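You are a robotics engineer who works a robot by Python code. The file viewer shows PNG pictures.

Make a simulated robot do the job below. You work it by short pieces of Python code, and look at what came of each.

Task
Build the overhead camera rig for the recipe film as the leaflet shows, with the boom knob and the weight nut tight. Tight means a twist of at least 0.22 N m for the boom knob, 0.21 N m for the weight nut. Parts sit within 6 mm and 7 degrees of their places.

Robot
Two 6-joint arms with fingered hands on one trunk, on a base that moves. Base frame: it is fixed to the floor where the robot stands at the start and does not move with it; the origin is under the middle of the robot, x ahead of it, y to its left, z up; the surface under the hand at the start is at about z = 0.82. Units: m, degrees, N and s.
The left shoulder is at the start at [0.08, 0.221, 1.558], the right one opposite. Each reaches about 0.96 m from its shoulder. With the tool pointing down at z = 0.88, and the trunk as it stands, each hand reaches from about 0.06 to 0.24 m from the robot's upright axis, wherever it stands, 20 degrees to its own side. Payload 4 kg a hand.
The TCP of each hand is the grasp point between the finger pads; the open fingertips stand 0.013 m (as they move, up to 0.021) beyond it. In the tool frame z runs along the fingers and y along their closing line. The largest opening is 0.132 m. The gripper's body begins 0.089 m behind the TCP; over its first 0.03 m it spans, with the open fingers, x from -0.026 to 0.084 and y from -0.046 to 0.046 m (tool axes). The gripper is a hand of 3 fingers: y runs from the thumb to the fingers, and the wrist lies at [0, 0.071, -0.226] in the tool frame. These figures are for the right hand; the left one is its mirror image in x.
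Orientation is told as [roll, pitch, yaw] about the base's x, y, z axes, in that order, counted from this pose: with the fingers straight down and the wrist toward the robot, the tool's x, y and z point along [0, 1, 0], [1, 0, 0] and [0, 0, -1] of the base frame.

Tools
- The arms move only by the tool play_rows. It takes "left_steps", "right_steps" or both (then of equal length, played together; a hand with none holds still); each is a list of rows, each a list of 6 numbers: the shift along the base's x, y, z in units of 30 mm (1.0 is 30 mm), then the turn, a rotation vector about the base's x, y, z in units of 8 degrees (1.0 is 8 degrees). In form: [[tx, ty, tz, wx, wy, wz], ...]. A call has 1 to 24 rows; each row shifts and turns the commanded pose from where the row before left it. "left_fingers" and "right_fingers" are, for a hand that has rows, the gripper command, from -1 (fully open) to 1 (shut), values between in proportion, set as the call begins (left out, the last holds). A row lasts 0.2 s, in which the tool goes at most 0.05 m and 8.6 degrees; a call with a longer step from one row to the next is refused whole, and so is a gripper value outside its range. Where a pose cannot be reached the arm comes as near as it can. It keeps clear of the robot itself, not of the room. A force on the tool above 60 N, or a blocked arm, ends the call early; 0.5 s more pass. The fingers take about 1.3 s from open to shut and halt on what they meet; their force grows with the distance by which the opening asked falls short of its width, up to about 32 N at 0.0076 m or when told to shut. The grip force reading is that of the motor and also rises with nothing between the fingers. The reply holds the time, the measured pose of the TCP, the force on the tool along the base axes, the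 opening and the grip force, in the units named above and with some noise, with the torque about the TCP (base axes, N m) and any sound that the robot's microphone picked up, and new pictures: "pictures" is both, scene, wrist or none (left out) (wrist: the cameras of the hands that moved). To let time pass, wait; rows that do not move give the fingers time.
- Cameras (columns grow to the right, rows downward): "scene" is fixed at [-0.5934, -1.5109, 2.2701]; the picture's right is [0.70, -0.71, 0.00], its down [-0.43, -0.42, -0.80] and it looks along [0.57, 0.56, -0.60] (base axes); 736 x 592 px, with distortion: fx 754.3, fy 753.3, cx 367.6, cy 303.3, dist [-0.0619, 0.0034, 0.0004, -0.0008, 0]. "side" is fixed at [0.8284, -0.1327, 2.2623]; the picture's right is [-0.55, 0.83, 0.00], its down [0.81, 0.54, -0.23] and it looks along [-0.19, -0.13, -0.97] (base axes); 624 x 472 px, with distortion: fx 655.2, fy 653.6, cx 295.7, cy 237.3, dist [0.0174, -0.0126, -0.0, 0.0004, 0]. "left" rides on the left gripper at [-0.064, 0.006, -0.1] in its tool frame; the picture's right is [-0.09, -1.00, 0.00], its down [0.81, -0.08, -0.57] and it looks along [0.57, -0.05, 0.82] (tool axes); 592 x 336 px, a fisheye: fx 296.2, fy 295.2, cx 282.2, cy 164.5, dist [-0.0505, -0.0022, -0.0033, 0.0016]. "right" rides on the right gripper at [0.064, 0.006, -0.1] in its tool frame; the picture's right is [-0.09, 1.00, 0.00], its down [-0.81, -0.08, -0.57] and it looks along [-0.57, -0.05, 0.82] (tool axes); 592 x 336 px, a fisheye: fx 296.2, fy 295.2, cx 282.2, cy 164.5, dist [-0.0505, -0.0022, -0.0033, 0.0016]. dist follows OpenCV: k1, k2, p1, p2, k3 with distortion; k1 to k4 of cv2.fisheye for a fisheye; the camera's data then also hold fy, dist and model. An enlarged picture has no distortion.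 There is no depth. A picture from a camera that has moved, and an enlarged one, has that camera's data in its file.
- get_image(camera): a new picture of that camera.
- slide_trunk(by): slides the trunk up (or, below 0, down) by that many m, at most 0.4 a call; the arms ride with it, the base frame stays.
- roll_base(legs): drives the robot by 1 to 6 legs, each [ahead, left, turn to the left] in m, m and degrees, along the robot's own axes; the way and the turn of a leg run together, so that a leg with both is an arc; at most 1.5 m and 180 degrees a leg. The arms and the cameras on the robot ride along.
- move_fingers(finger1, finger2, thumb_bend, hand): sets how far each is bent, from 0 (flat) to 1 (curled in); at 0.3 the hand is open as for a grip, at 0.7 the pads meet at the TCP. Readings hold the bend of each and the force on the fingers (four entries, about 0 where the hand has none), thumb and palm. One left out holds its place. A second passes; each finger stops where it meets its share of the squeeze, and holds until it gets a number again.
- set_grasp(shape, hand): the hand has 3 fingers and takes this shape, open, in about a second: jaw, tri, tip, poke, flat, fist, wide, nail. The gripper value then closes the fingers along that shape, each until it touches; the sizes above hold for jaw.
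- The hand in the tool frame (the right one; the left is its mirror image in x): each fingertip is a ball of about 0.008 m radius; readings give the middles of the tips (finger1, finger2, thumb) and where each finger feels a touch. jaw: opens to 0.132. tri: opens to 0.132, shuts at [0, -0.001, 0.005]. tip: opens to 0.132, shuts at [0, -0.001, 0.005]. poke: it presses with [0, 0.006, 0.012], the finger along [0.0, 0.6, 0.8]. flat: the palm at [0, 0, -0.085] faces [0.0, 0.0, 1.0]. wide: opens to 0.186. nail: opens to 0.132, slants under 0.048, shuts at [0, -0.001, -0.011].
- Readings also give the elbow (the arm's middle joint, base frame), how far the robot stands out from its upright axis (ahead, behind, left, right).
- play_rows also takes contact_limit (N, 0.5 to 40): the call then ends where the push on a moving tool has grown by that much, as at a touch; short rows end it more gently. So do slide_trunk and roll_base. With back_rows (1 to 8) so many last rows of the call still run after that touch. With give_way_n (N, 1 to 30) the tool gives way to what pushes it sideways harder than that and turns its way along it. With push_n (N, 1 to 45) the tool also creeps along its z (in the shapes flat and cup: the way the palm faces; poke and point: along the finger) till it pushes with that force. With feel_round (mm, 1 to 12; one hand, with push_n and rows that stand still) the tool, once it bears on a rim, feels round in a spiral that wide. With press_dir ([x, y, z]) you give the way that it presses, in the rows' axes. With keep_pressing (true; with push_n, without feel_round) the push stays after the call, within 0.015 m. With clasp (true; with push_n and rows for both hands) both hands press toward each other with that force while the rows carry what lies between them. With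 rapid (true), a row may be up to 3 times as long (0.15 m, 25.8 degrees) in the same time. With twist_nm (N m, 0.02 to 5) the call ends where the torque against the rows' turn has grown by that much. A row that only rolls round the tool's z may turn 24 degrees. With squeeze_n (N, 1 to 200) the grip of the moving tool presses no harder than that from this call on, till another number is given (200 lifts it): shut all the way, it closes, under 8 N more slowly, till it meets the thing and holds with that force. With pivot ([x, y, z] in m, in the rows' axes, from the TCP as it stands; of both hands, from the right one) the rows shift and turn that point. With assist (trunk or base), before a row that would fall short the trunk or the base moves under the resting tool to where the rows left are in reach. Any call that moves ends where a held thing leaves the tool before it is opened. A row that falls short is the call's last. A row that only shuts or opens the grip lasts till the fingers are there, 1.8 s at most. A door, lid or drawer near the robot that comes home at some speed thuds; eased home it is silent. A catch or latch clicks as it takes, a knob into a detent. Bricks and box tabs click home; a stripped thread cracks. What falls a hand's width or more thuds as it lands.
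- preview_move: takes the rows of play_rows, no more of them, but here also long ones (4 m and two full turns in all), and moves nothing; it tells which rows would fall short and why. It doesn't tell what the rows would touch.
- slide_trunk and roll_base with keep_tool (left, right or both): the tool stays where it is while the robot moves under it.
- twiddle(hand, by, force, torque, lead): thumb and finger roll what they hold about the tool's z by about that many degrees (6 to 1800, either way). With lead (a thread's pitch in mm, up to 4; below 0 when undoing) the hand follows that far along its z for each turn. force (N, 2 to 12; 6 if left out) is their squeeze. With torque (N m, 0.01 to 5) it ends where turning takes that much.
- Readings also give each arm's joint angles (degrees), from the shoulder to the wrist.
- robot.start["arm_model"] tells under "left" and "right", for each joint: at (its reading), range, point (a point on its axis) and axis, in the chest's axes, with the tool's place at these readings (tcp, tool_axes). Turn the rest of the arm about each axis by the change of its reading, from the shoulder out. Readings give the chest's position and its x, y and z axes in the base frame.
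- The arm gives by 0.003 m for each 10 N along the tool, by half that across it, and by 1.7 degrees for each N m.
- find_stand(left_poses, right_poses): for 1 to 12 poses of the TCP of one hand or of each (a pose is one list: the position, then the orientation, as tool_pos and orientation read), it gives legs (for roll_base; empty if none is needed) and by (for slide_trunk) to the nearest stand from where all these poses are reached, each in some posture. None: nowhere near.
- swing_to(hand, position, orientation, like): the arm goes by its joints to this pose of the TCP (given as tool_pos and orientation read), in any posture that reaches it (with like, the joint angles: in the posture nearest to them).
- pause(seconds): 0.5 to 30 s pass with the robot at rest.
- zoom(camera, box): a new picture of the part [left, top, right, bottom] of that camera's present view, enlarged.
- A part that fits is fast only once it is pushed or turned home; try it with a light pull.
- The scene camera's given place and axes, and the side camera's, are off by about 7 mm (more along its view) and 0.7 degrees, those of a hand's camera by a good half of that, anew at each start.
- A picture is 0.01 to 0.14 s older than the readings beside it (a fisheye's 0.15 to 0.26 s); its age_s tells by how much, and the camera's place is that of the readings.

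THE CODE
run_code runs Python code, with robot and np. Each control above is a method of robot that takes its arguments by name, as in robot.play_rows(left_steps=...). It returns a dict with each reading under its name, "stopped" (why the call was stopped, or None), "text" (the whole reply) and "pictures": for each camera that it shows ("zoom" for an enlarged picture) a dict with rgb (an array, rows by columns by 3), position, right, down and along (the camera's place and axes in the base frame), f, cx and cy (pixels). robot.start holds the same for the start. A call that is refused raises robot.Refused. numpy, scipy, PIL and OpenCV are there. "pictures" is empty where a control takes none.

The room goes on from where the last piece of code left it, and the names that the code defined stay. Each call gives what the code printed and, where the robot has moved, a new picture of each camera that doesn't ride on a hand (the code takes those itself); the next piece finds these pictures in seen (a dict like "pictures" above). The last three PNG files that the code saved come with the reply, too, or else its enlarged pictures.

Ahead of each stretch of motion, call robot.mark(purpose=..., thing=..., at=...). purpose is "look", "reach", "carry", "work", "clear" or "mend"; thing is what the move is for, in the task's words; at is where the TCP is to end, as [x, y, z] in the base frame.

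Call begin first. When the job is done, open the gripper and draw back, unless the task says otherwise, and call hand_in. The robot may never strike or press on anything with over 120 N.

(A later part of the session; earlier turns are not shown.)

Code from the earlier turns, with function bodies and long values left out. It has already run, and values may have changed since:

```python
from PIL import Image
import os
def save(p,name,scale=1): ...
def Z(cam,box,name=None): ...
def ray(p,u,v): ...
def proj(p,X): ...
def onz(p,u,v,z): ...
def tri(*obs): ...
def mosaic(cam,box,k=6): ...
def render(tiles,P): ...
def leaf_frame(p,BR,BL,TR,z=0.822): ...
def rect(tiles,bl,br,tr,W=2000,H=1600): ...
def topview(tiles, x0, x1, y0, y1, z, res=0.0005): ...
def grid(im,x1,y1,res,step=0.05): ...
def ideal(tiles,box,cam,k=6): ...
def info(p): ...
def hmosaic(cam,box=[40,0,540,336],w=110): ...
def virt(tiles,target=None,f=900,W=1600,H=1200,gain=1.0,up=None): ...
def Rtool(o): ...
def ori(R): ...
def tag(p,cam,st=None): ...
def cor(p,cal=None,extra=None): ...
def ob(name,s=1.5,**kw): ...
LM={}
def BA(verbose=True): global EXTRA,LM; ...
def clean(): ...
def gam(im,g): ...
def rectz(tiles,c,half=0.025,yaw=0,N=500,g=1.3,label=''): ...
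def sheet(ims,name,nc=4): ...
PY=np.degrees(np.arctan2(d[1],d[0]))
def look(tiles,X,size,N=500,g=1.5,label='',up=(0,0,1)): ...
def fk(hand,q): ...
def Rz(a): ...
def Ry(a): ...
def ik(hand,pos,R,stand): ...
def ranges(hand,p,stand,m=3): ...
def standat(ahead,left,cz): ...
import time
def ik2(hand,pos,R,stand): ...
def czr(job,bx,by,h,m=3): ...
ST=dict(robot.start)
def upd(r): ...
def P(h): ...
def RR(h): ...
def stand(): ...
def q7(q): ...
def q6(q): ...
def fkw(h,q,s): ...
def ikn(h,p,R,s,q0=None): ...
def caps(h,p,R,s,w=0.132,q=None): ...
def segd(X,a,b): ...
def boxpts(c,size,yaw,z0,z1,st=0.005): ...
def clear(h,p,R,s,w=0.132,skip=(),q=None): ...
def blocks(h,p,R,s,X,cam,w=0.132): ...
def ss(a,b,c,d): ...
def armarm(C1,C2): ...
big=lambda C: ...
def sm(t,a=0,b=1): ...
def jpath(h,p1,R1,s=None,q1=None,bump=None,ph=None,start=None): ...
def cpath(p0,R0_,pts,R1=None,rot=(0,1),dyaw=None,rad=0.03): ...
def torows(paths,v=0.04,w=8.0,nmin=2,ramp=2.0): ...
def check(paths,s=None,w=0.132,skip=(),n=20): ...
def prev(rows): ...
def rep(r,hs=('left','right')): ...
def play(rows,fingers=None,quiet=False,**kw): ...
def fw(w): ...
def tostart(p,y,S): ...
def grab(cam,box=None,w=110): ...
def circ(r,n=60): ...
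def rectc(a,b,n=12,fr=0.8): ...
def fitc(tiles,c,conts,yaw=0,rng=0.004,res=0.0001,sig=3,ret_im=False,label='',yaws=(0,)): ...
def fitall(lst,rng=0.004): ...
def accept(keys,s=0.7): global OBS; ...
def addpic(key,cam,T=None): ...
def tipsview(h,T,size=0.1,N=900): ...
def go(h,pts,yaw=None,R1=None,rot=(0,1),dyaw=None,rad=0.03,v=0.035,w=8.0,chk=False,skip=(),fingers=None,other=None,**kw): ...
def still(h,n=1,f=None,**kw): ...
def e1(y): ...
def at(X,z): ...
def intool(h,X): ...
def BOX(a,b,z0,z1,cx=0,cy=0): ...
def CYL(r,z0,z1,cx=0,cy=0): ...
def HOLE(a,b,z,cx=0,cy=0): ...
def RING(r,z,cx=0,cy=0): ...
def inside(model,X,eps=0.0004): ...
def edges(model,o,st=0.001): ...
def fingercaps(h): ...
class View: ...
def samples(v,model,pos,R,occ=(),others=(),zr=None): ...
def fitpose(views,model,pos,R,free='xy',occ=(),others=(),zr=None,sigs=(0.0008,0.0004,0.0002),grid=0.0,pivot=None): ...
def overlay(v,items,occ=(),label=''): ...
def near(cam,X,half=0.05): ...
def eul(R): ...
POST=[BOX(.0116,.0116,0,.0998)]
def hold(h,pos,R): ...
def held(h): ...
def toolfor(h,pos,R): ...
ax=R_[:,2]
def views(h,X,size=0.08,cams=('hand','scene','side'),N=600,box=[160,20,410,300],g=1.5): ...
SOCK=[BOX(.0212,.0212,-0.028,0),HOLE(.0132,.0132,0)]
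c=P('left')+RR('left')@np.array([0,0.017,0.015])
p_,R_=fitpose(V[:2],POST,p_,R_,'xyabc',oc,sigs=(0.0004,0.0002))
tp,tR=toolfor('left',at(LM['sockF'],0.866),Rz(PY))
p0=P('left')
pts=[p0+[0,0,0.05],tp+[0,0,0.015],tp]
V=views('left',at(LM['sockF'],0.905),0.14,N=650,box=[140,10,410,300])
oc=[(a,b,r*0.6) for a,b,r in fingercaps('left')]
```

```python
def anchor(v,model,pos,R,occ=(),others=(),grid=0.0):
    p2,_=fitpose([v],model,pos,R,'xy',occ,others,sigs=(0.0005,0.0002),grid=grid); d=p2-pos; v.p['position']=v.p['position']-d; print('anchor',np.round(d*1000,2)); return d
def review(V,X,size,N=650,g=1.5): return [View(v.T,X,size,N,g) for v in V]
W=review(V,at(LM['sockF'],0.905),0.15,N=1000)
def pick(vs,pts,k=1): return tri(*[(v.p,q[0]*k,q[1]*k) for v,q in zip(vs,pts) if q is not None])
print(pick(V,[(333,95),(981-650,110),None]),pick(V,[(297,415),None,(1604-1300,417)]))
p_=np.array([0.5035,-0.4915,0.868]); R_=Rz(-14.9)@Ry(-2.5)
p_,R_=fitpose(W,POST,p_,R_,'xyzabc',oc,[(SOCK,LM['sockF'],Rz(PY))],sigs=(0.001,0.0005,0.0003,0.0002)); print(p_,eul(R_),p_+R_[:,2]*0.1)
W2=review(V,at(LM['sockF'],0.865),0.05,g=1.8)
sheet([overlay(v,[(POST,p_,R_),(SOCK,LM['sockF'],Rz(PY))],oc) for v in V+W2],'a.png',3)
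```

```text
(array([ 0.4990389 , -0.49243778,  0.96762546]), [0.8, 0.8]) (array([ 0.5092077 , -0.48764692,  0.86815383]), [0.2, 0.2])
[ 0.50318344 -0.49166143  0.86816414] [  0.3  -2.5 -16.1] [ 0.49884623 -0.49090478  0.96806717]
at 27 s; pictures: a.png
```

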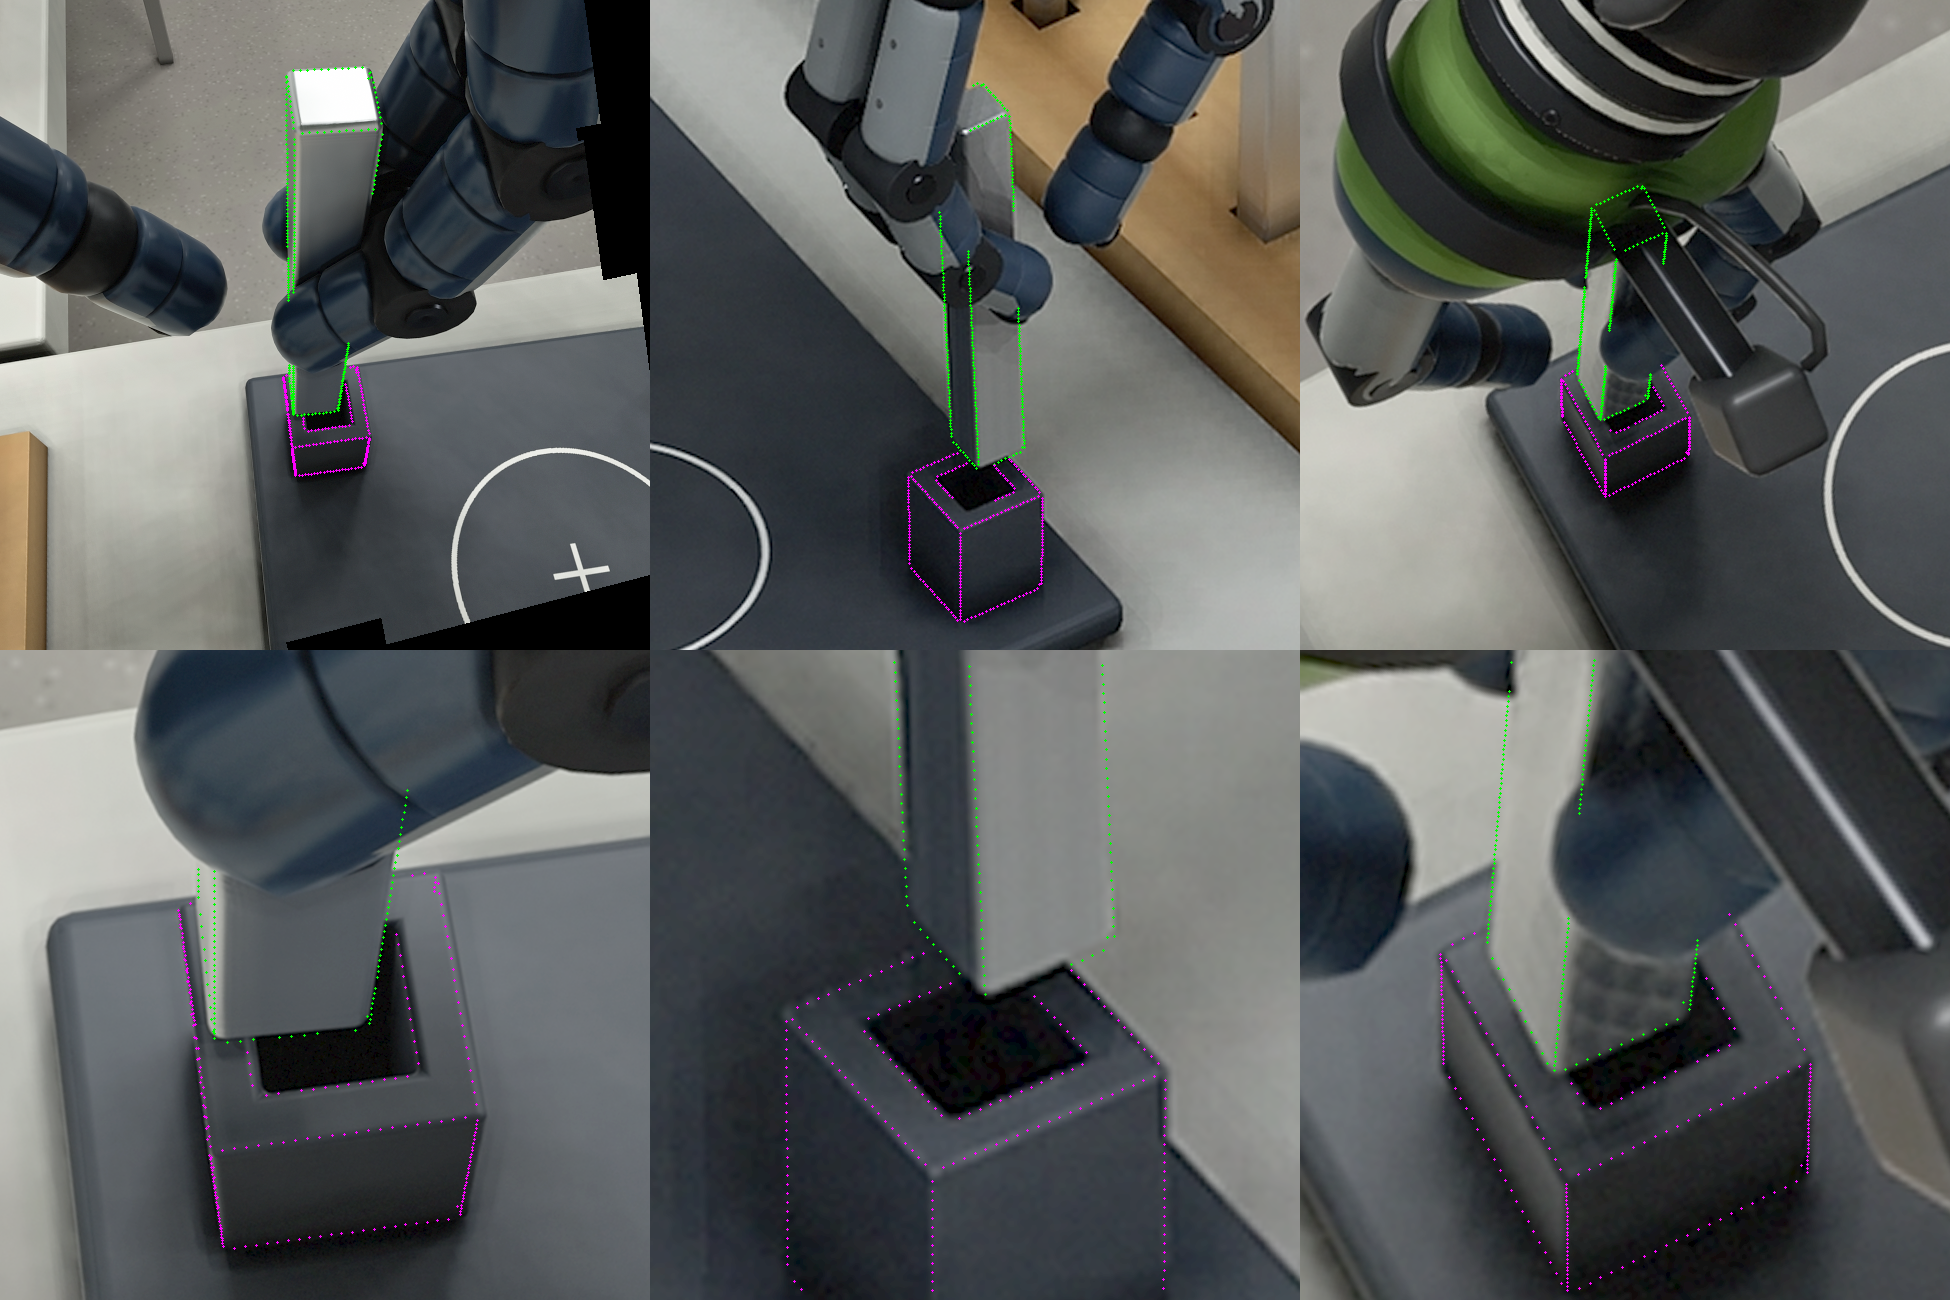

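```python
def rel(h,steps,pivot=None,**kw):
    """steps: list of (shift mm xyz, rotvec deg xyz or None, rows)"""
    rows=[]
    for d,w,n in steps: rows+=[np.r_[np.array(d,float)/30/n,np.array(w if w is not None else (0,0,0),float)/8/n]]*n
    if pivot is not None: kw['pivot']=(np.asarray(pivot)-P(h)).tolist()
    return play({h:np.array(rows)},**kw)
hold('left',p_,R_); d=(LM['sockF']-p_)*1000
robot.mark(purpose='carry',thing='first lamp post',at=(P('left')+d/1000-[0,0,0.027]).tolist())
r=rel('left',[((d[0],d[1],-5),(0,0,1),2),((0,0,-3),None,2),((0,0,-8),None,4)],pivot=p_,contact_limit=2.0); print(ST['left_finger forces'])
V=views('left',at(LM['sockF'],0.865),0.05,N=600,g=1.8)
sheet([overlay(v,[(POST,*held('left')),(SOCK,LM['sockF'],Rz(PY))],fingercaps('left')) for v in V],'a.png',3)
```

```text
t 28.8 stopped stopped in row 8 (left hand): the force on the tool changed by as much as was asked; the commanded pose now lies on the row's line, as far along as the tool got
 left [0.5115, -0.4943, 0.9233] [0.1, -0.3, 166.1] F[0.6, 0.0, 0.2] T[0.01, 0.0, -0.03] w 0.0069 g 0.0
 left_touch: [[-0.0067, 0.0155, 0.0025], [0.0048, 0.0148, 0.003], -] | left joints allow a turn about the tool's z of: [50.0, -60.0] | stopped in row 8 (left hand): the force on the tool changed by as much as was asked; the commanded pose now lies on the row's line, as far along as the tool got
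[2.4, 2.4, 0.0, 0.0, 0.1, 0.0]
at 29 s; pictures: scene, side, a.png
```

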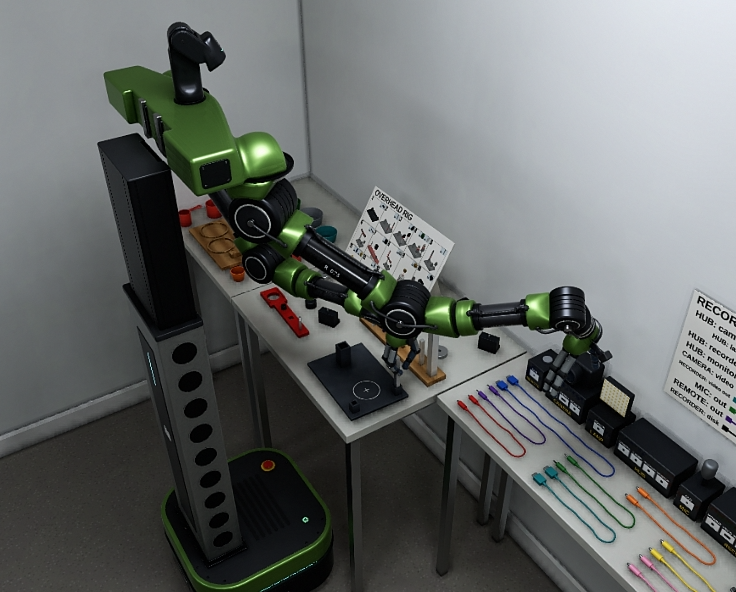

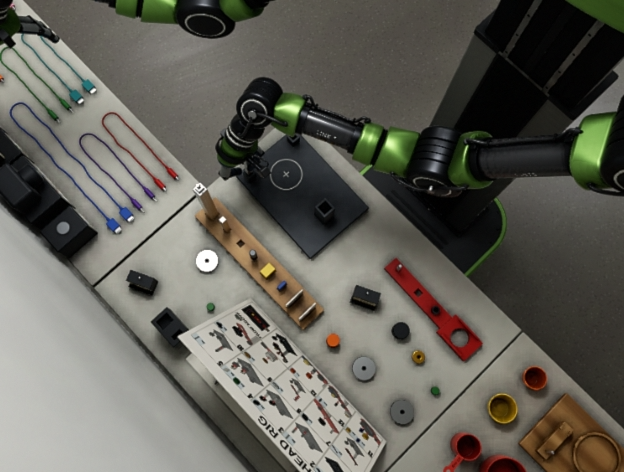

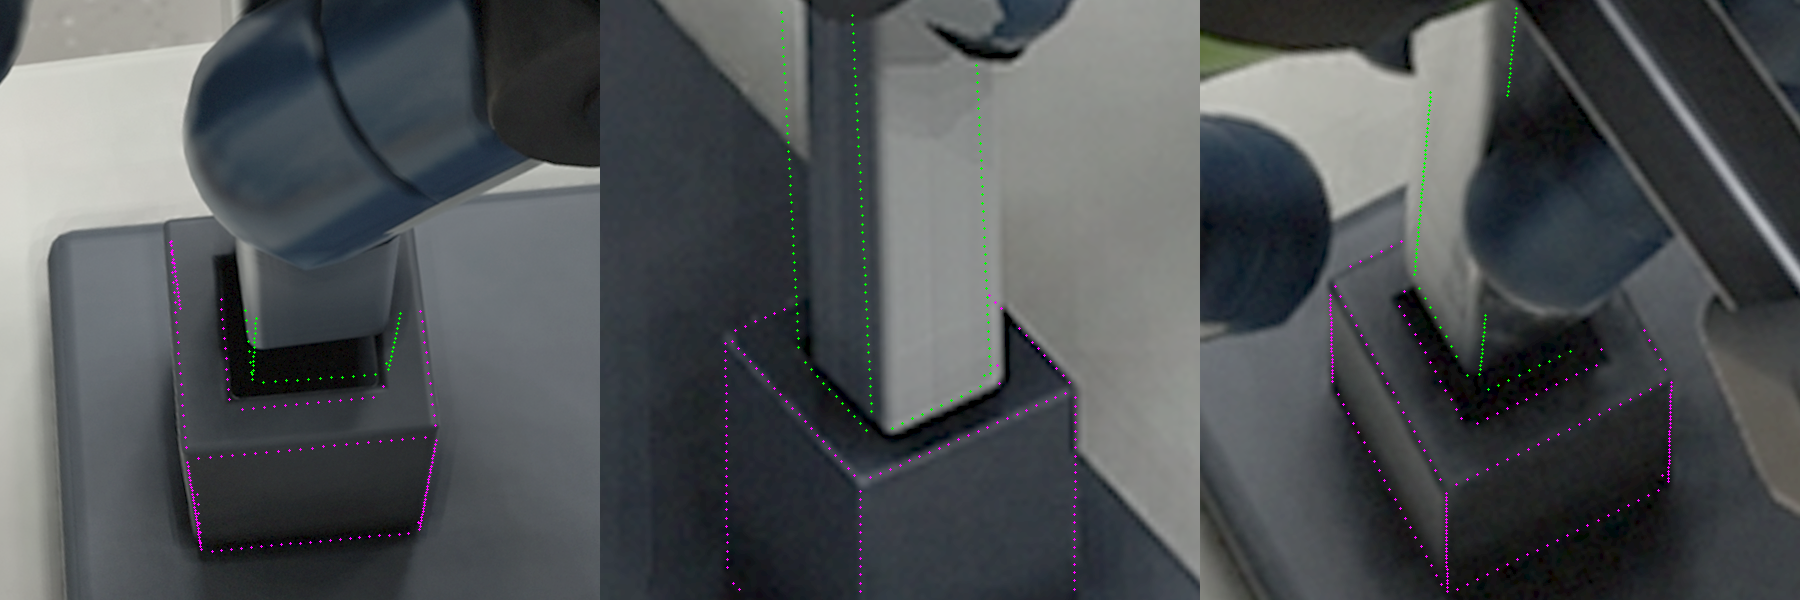

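```python
def locate(h,model,tgt,center,size,free='xyzabc',zoomc=None,zsize=0.05,V=None,use=None,sigs=(0.001,0.0005,0.0003,0.0002),anch=True,zr=None,init=None,cams=('hand','scene','side'),g=1.7,grid=0.0,box=[140,10,410,300],pivot=None):
    """fit the held part; tgt=(model,pos,R) is the fixed part that serves as the reference"""
    W=review(V,center,size,1000) if V else views(h,center,size,cams,1000,box=box)
    oc=[(a,b,r*0.8) for a,b,r in fingercaps(h)]; p_,R_=init or held(h); sh=[np.zeros(3)]*len(W)
    if anch and tgt is not None: sh[0]=anchor(W[0],*tgt,oc,[(model,p_,R_)])
    U=[W[i] for i in (use or range(len(W)))]
    p_,R_=fitpose(U,model,p_,R_,free,oc,[tgt] if tgt is not None else [],zr=zr,sigs=sigs,grid=grid,pivot=pivot)
    print('part',np.round(p_,4),eul(R_)); 
    W2=review(W,center if zoomc is None else zoomc,zsize,600,g)
    for v,s_ in zip(W2,sh): v.p['position']=v.p['position']-s_
    sheet([overlay(v,[(model,p_,R_)]+([tgt] if tgt is not None else []),oc) for v in W2],'a.png',3)
    for v,w_ in zip(W2,W): v.T=w_.T
    hold(h,p_,R_); return p_,R_,W2
_View_init=View.__init__
def _vi(s,T,*a,**k): _View_init(s,T,*a,**k); s.T=T
View.__init__=_vi
sF=(SOCK,LM['sockF'],Rz(PY)); p0_,R0_=held('left')
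p_,R_,V=locate('left',POST,sF,at(LM['sockF'],0.905),0.15,zoomc=at(LM['sockF'],0.865),init=(p0_+[0,-0.002,0],Rz(PY)@Ry(-1)))
print((LM['sockF']-p_)*1000)
```

```text
anchor [ 0.42 -1.09  0.  ]
part [ 0.4976 -0.494   0.8584] [ -1.7  -0.3 -12.9]
[ 2.42573541  3.14055913 -0.43453004]
at 29 s; pictures: a.png
```

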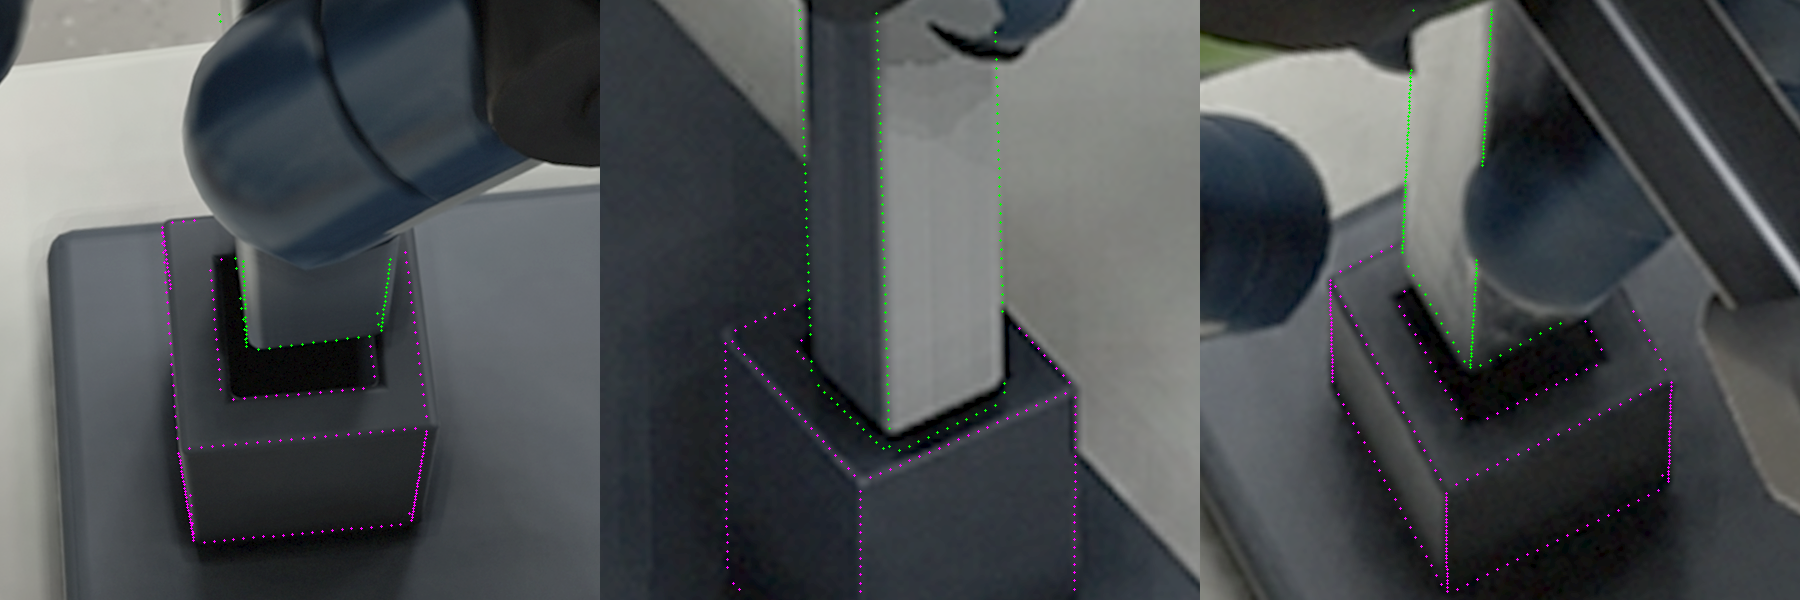

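```python
r=rel('left',[((0,0,1.5),None,1),((2.4,3.1,0),(0,0,-1),2),((0,0,0),None,2)],pivot=p_); print(ST['left_finger forces'])
p_,R_,V=locate('left',POST,sF,at(LM['sockF'],0.905),0.15,zoomc=at(LM['sockF'],0.865),sigs=(0.0005,0.0003,0.0002))
print((LM['sockF']-p_)*1000)
```

```text
t 30.0 stopped None
 left [0.5141, -0.4916, 0.9237] [0.3, -0.1, 165.4] F[0.8, -0.3, -0.4] T[0.02, 0.02, -0.02] w 0.0077 g 0.0
 left_mean force: [0.05, -0.02, -0.65] | left_touch: [[-0.0064, 0.0154, 0.0029], [0.0058, 0.0164, 0.0014], -] | right_mean force: [-0.23, 0.03, 0.09] | left joints allow a turn about the tool's z of: [50.0, -60.0]
[2.3, 2.3, 0.0, 0.0, 0.1, 0.0]
anchor [ 0.39 -0.28  0.  ]
part [ 0.5005 -0.4895  0.857 ] [ -1.9  -0.2 -15.6]
[-0.41556659 -1.3438109   0.9690982 ]
at 30 s; pictures: scene, side, a.png
```

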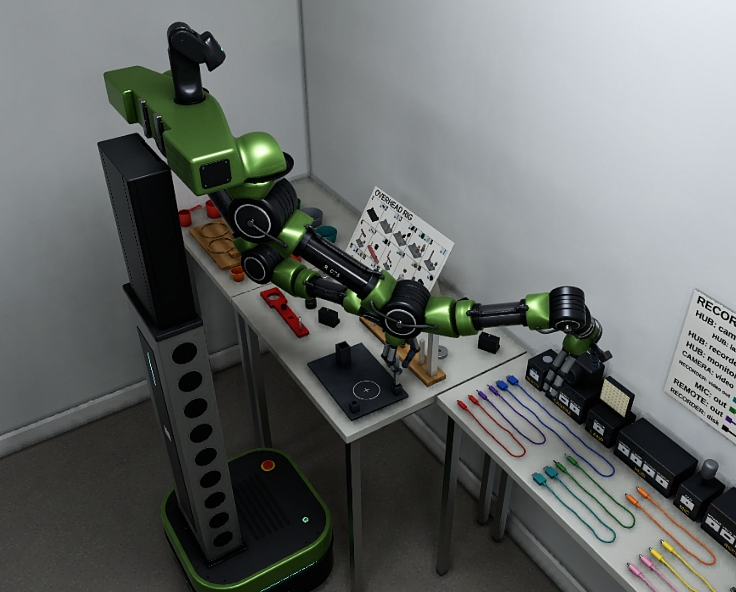

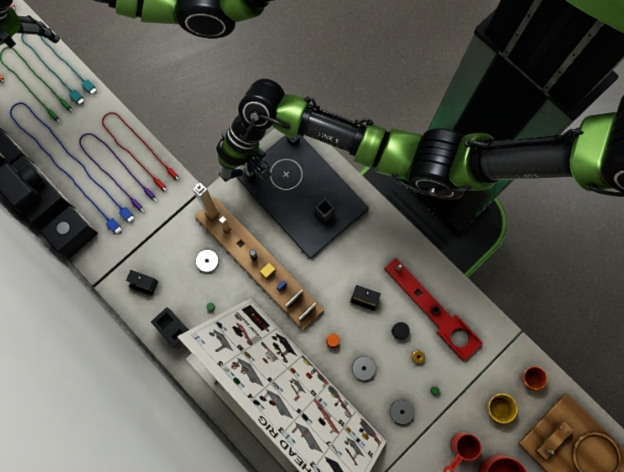

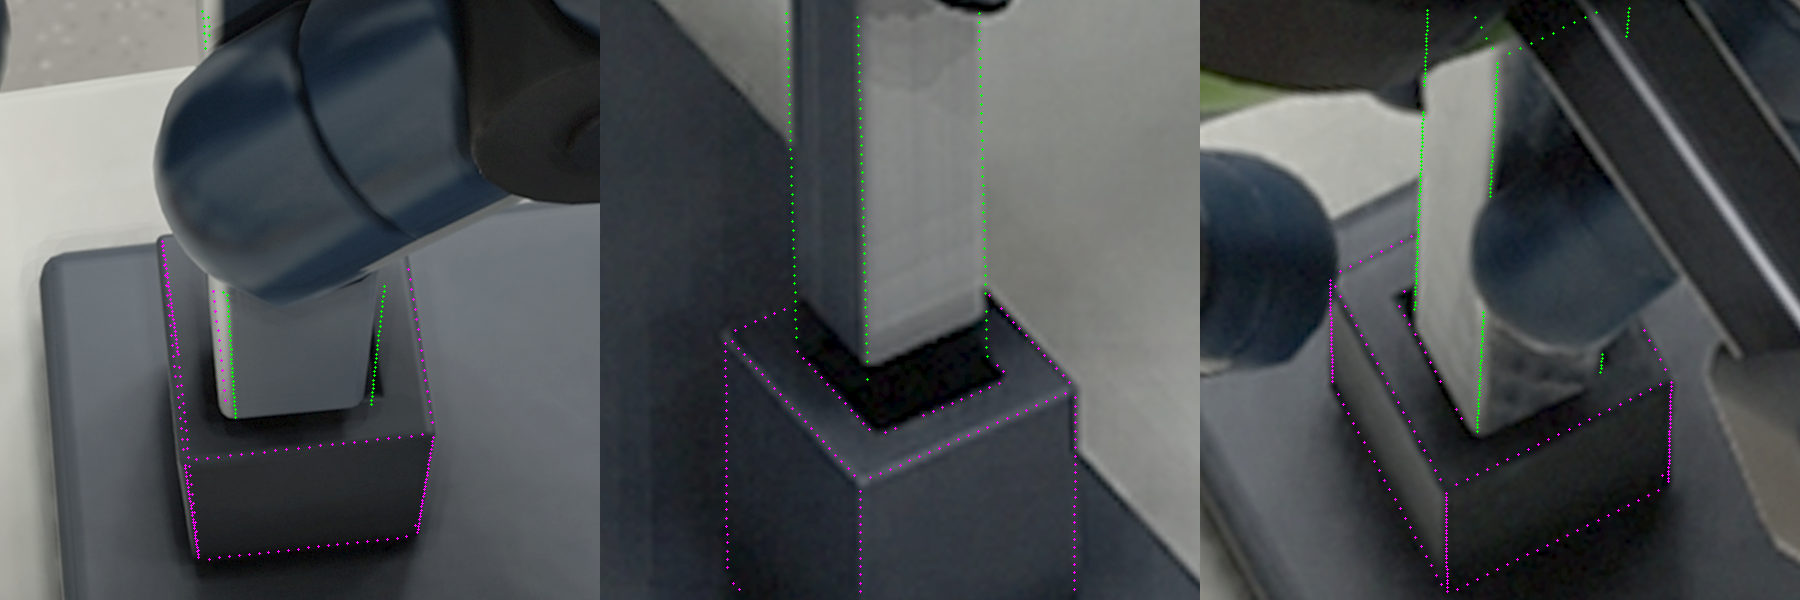

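```python
print(pick(V,[None,(267,366),None]) if 0 else '')
pA,RA,VA=locate('left',POST,sF,at(LM['sockF'],0.905),0.15,zoomc=at(LM['sockF'],0.865),sigs=(0.0004,0.0002),V=V,init=(at(LM['sockF'],0.8605)+[0.0018,0.002,0],Rz(PY)@Ry(-0.5)))
print((LM['sockF']-pA)*1000); imA=np.array(Image.open('a.png'))
upd(robot.pause(seconds=1.5)); print(ST['left_tool_pos'],ST['left_finger forces'])
p_,R_,V=locate('left',POST,sF,at(LM['sockF'],0.905),0.15,zoomc=at(LM['sockF'],0.865),sigs=(0.0004,0.0002),init=(pA,RA))
print((LM['sockF']-p_)*1000); Image.fromarray(np.vstack([imA,np.array(Image.open('a.png'))])).save('a.png')
```

```text
anchor [ 0.29 -0.5   0.  ]
part [ 0.5022 -0.4878  0.8621] [ -0.3  -1.1 -15.8]
[-2.15415601 -3.07878862 -4.15382398]
[0.514, -0.4916, 0.9237] [2.2, 2.3, 0.0, 0.0, 0.1, 0.1]
anchor [ 0.14 -0.68  0.  ]
part [ 0.5019 -0.4879  0.8618] [  0.1  -1.4 -16. ]
[-1.83758959 -2.93559747 -3.8548095 ]
at 32 s; pictures: scene, side, a.png
```

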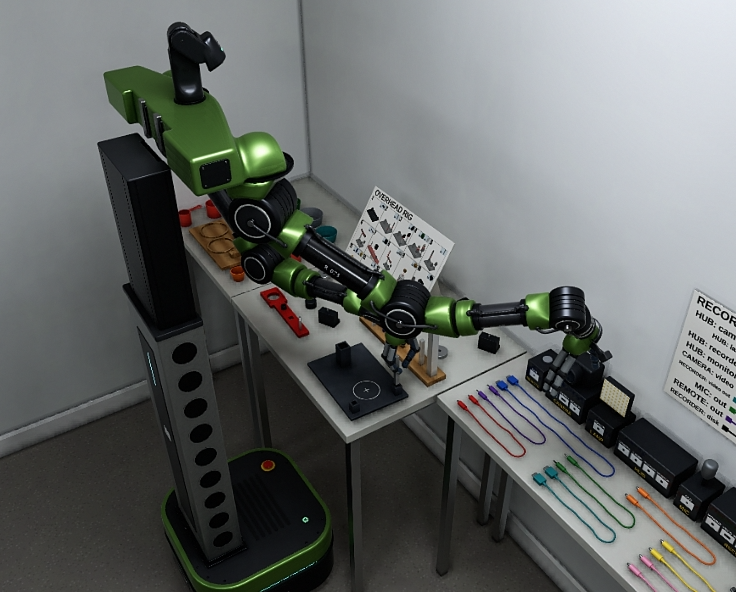

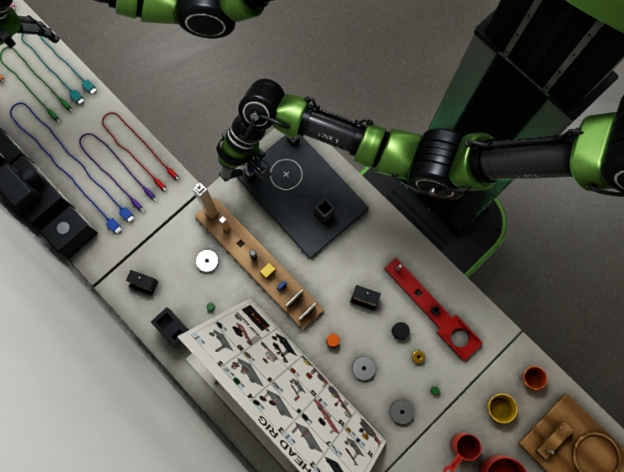

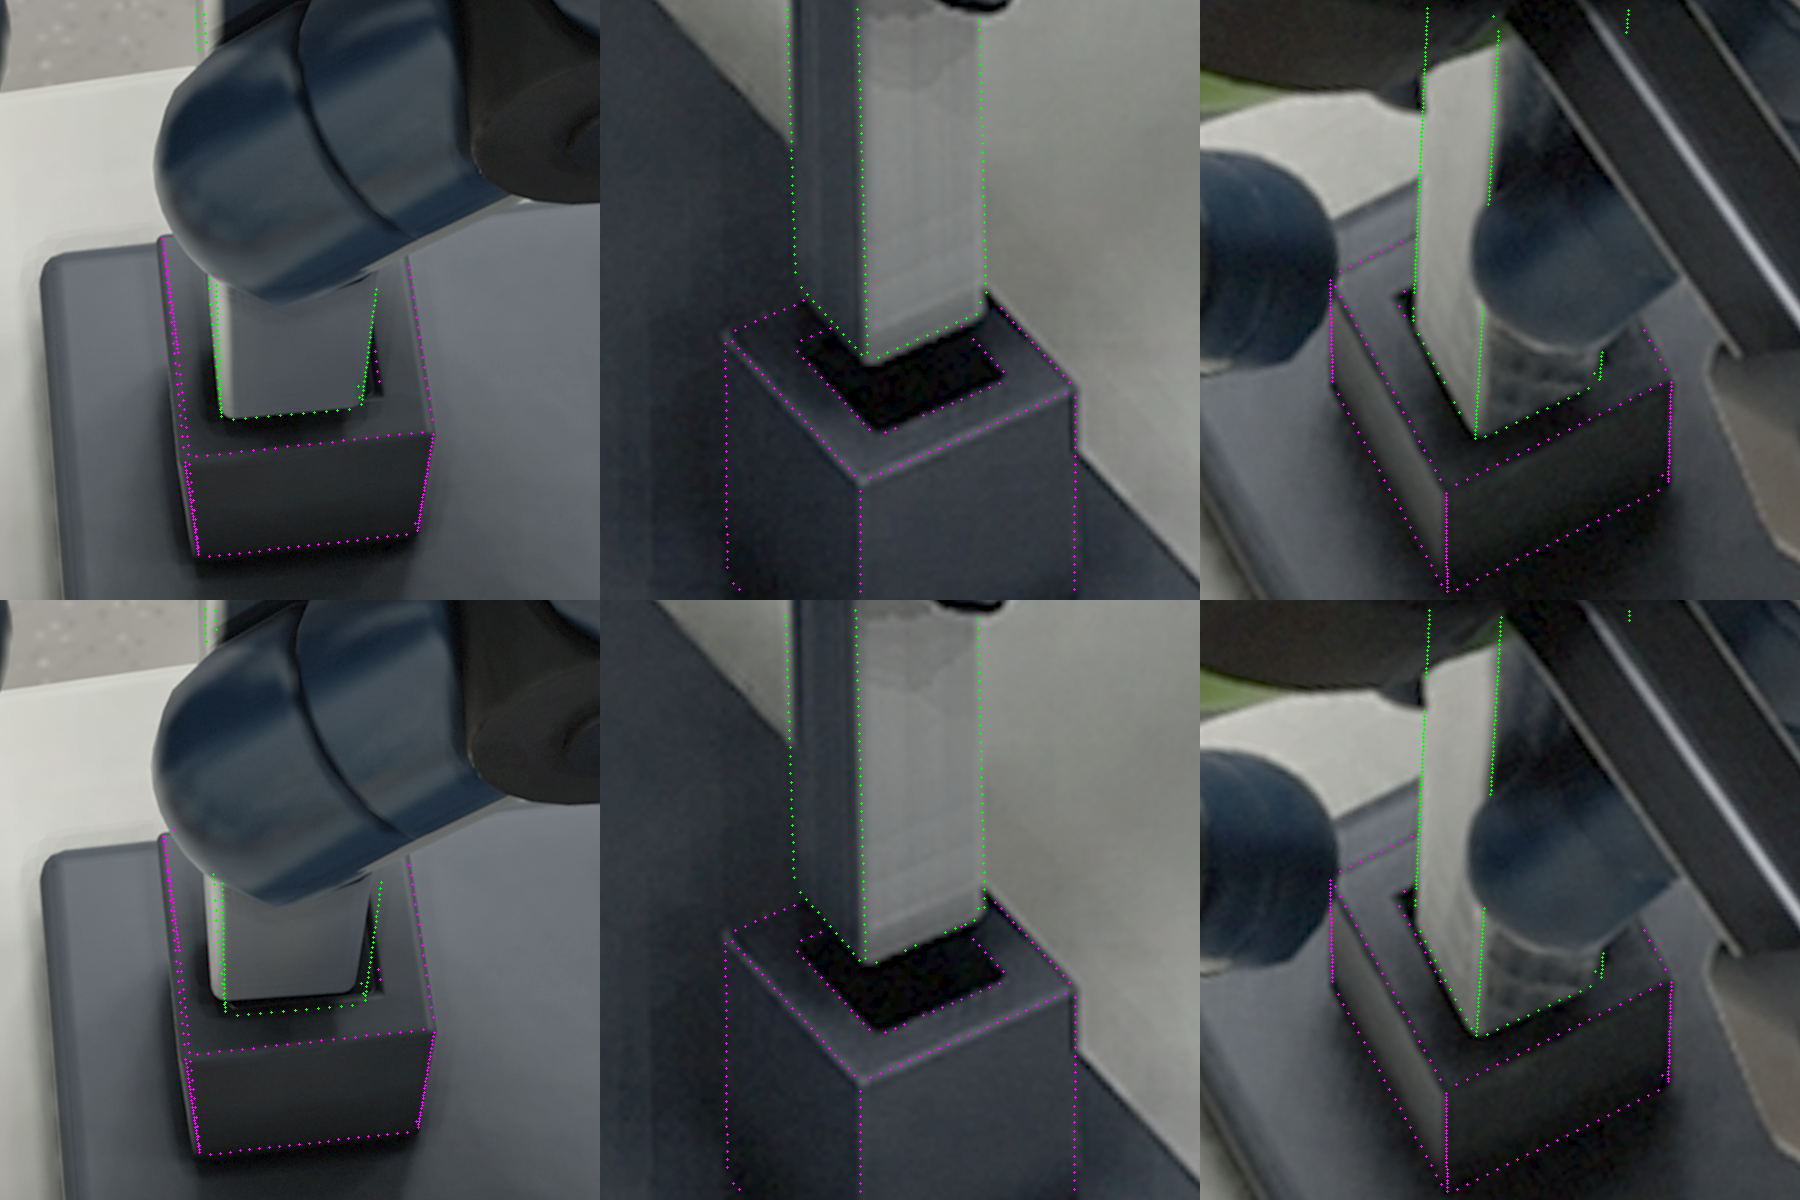

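```python
ims=[]
for i in range(3):
    z=robot.zoom(camera='left',box=[250,80,340,170]); ims.append(z['pictures']['zoom']['rgb']); print(z['pictures']['zoom']['age_s'],z.get('taken'))
    time.sleep(0.13)
sheet(ims,'b.png',3); clean()
p_,R_,V=locate('left',POST,sF,at(LM['sockF'],0.905),0.15,zoomc=at(LM['sockF'],0.865),sigs=(0.0004,0.0002),init=(pA,RA))
print((LM['sockF']-p_)*1000); print([np.abs(ims[0].astype(int)-i).mean() for i in ims]); os.remove('b.png')
```

```text
0.212 None
0.212 None
0.212 None
anchor [ 0.14 -0.67  0.  ]
part [ 0.5019 -0.4879  0.8619] [  0.2  -1.4 -16. ]
[-1.84280016 -2.94102473 -3.86058514]
[np.float64(0.0), np.float64(2.9781689417457997), np.float64(5.25799511504748)]
at 32 s; pictures: a.png
```

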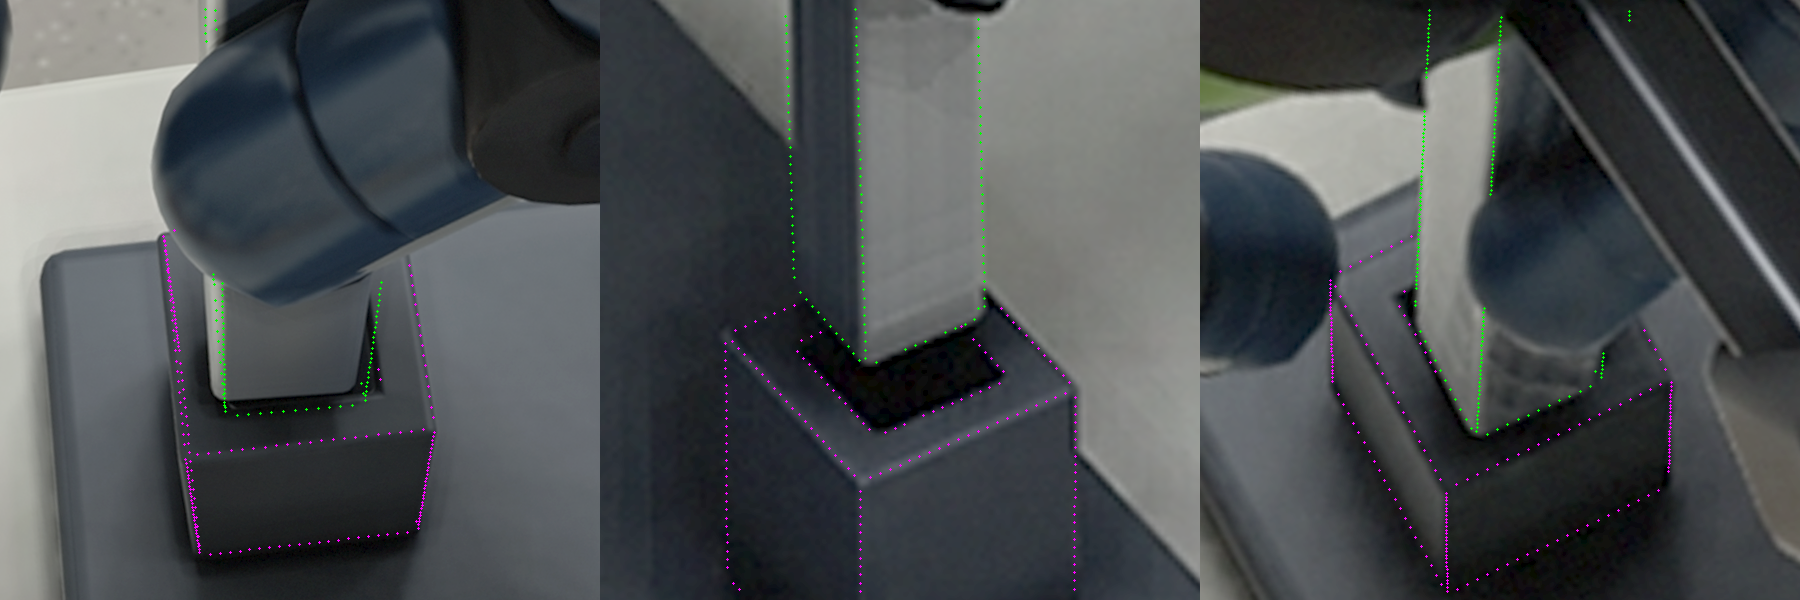

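```python
r=rel('left',[((-1.9,-2.0,-1.5),None,2),((0,0,-9),None,9)],contact_limit=2.5); print(ST['left_finger forces'])
V=views('left',at(LM['sockF'],0.865),0.05,N=600,g=1.8)
sheet([overlay(v,[sF],fingercaps('left')) for v in V],'a.png',3)
```

```text
t 34.4 stopped None
 left [0.512, -0.4937, 0.9136] [0.2, -0.1, 165.4] F[0.7, -1.3, 0.8] T[-0.01, -0.02, 0.03] w 0.0078 g 0.0
 left_touch: [[-0.0066, 0.015, 0.0017], [0.0066, 0.0152, 0.0033], -] | left joints allow a turn about the tool's z of: [50.0, -60.0]
[2.3, 2.3, 0.0, 0.1, 0.0, 0.0]
at 34 s; pictures: scene, side, a.png
```

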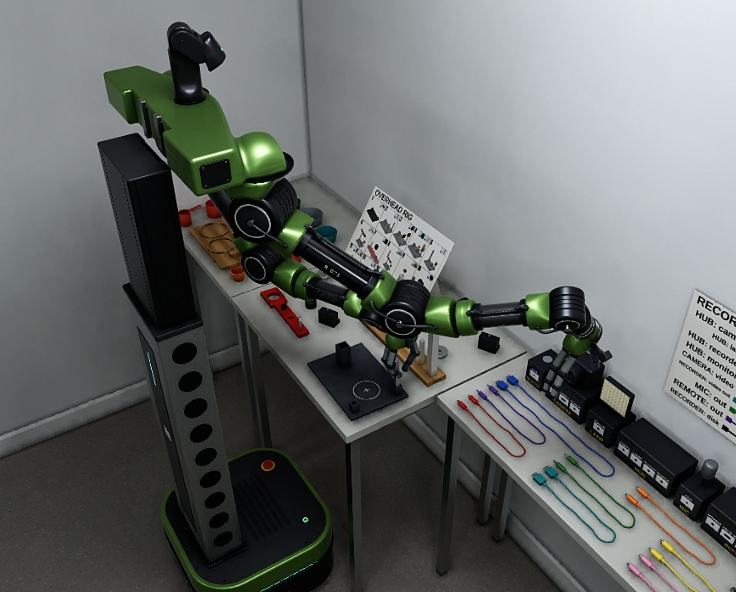

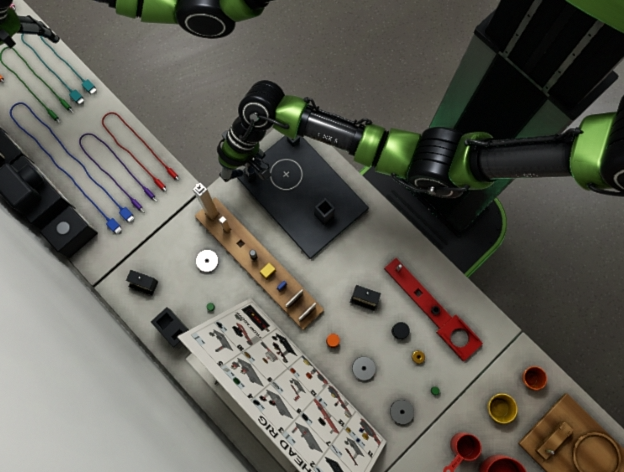

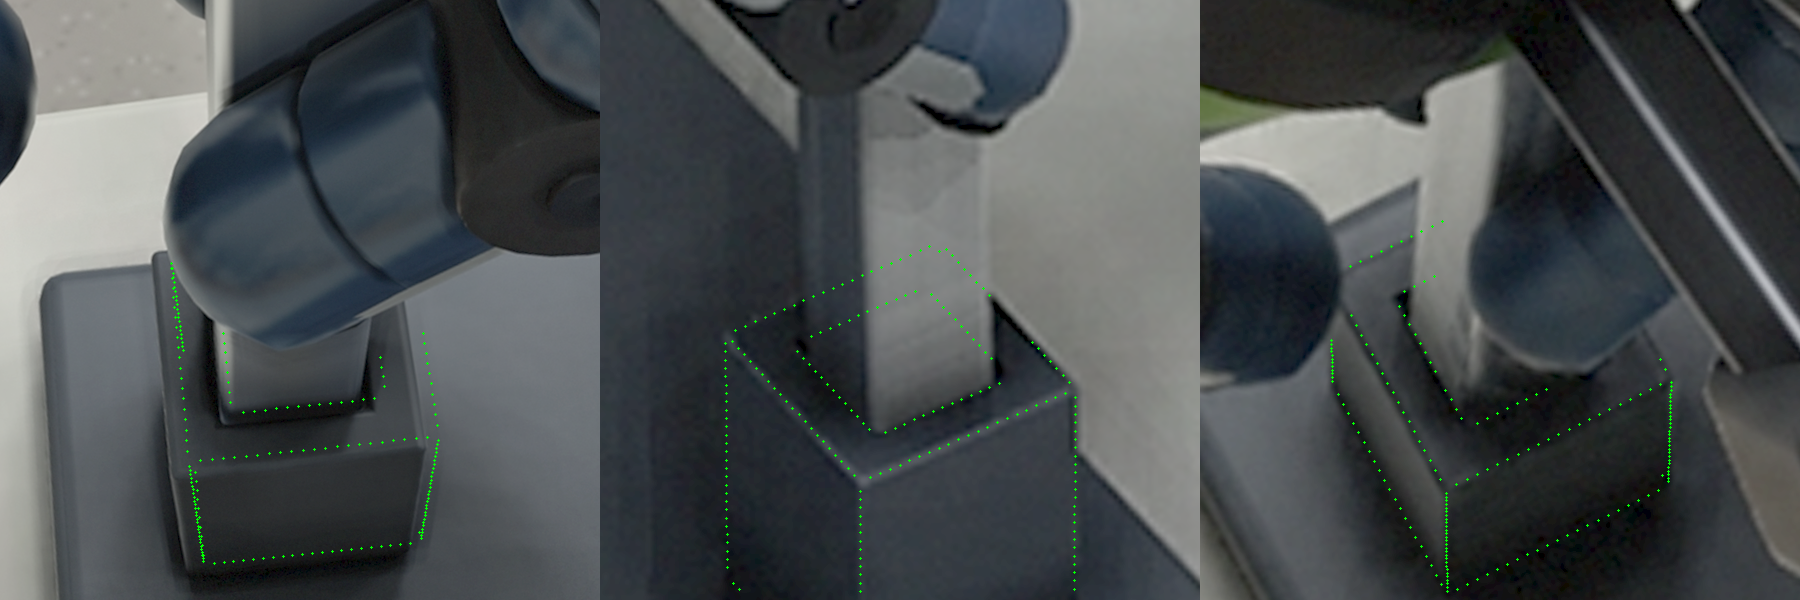

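```python
r=rel('left',[((0.8,0,-16),None,4),((0,0,-10),None,6),((0,0,0),None,2)],contact_limit=6); print(ST['left_finger forces'])
p_,R_,V=locate('left',POST,sF,at(LM['sockF'],0.89),0.13,zoomc=at(LM['sockF'],0.89),zsize=0.12,sigs=(0.001,0.0004,0.0002),init=(at(LM['sockF'],0.832),Rz(PY)),zr=(0.86,1.0))
```

```text
t 37.3 stopped None
 left [0.5147, -0.4935, 0.8877] [0.3, -0.2, 165.4] F[-0.3, -1.7, 3.5] T[0.0, 0.02, -0.02] w 0.0079 g 0.1
 left_mean force: [-0.24, -1.03, 2.74] | left_touch: [[-0.0057, 0.0146, 0.0027], [0.0059, 0.0144, 0.003], -] | right_mean force: [0.19, 0.14, -0.07] | left joints allow a turn about the tool's z of: [50.0, -40.0]
[2.3, 3.4, 0.0, 0.0, 0.0, 0.1]
anchor [1.42 0.56 0.  ]
part [ 0.5004 -0.4907  0.8293] [  0.1  -0.9 -14.2]
at 37 s; pictures: scene, side, a.png
```

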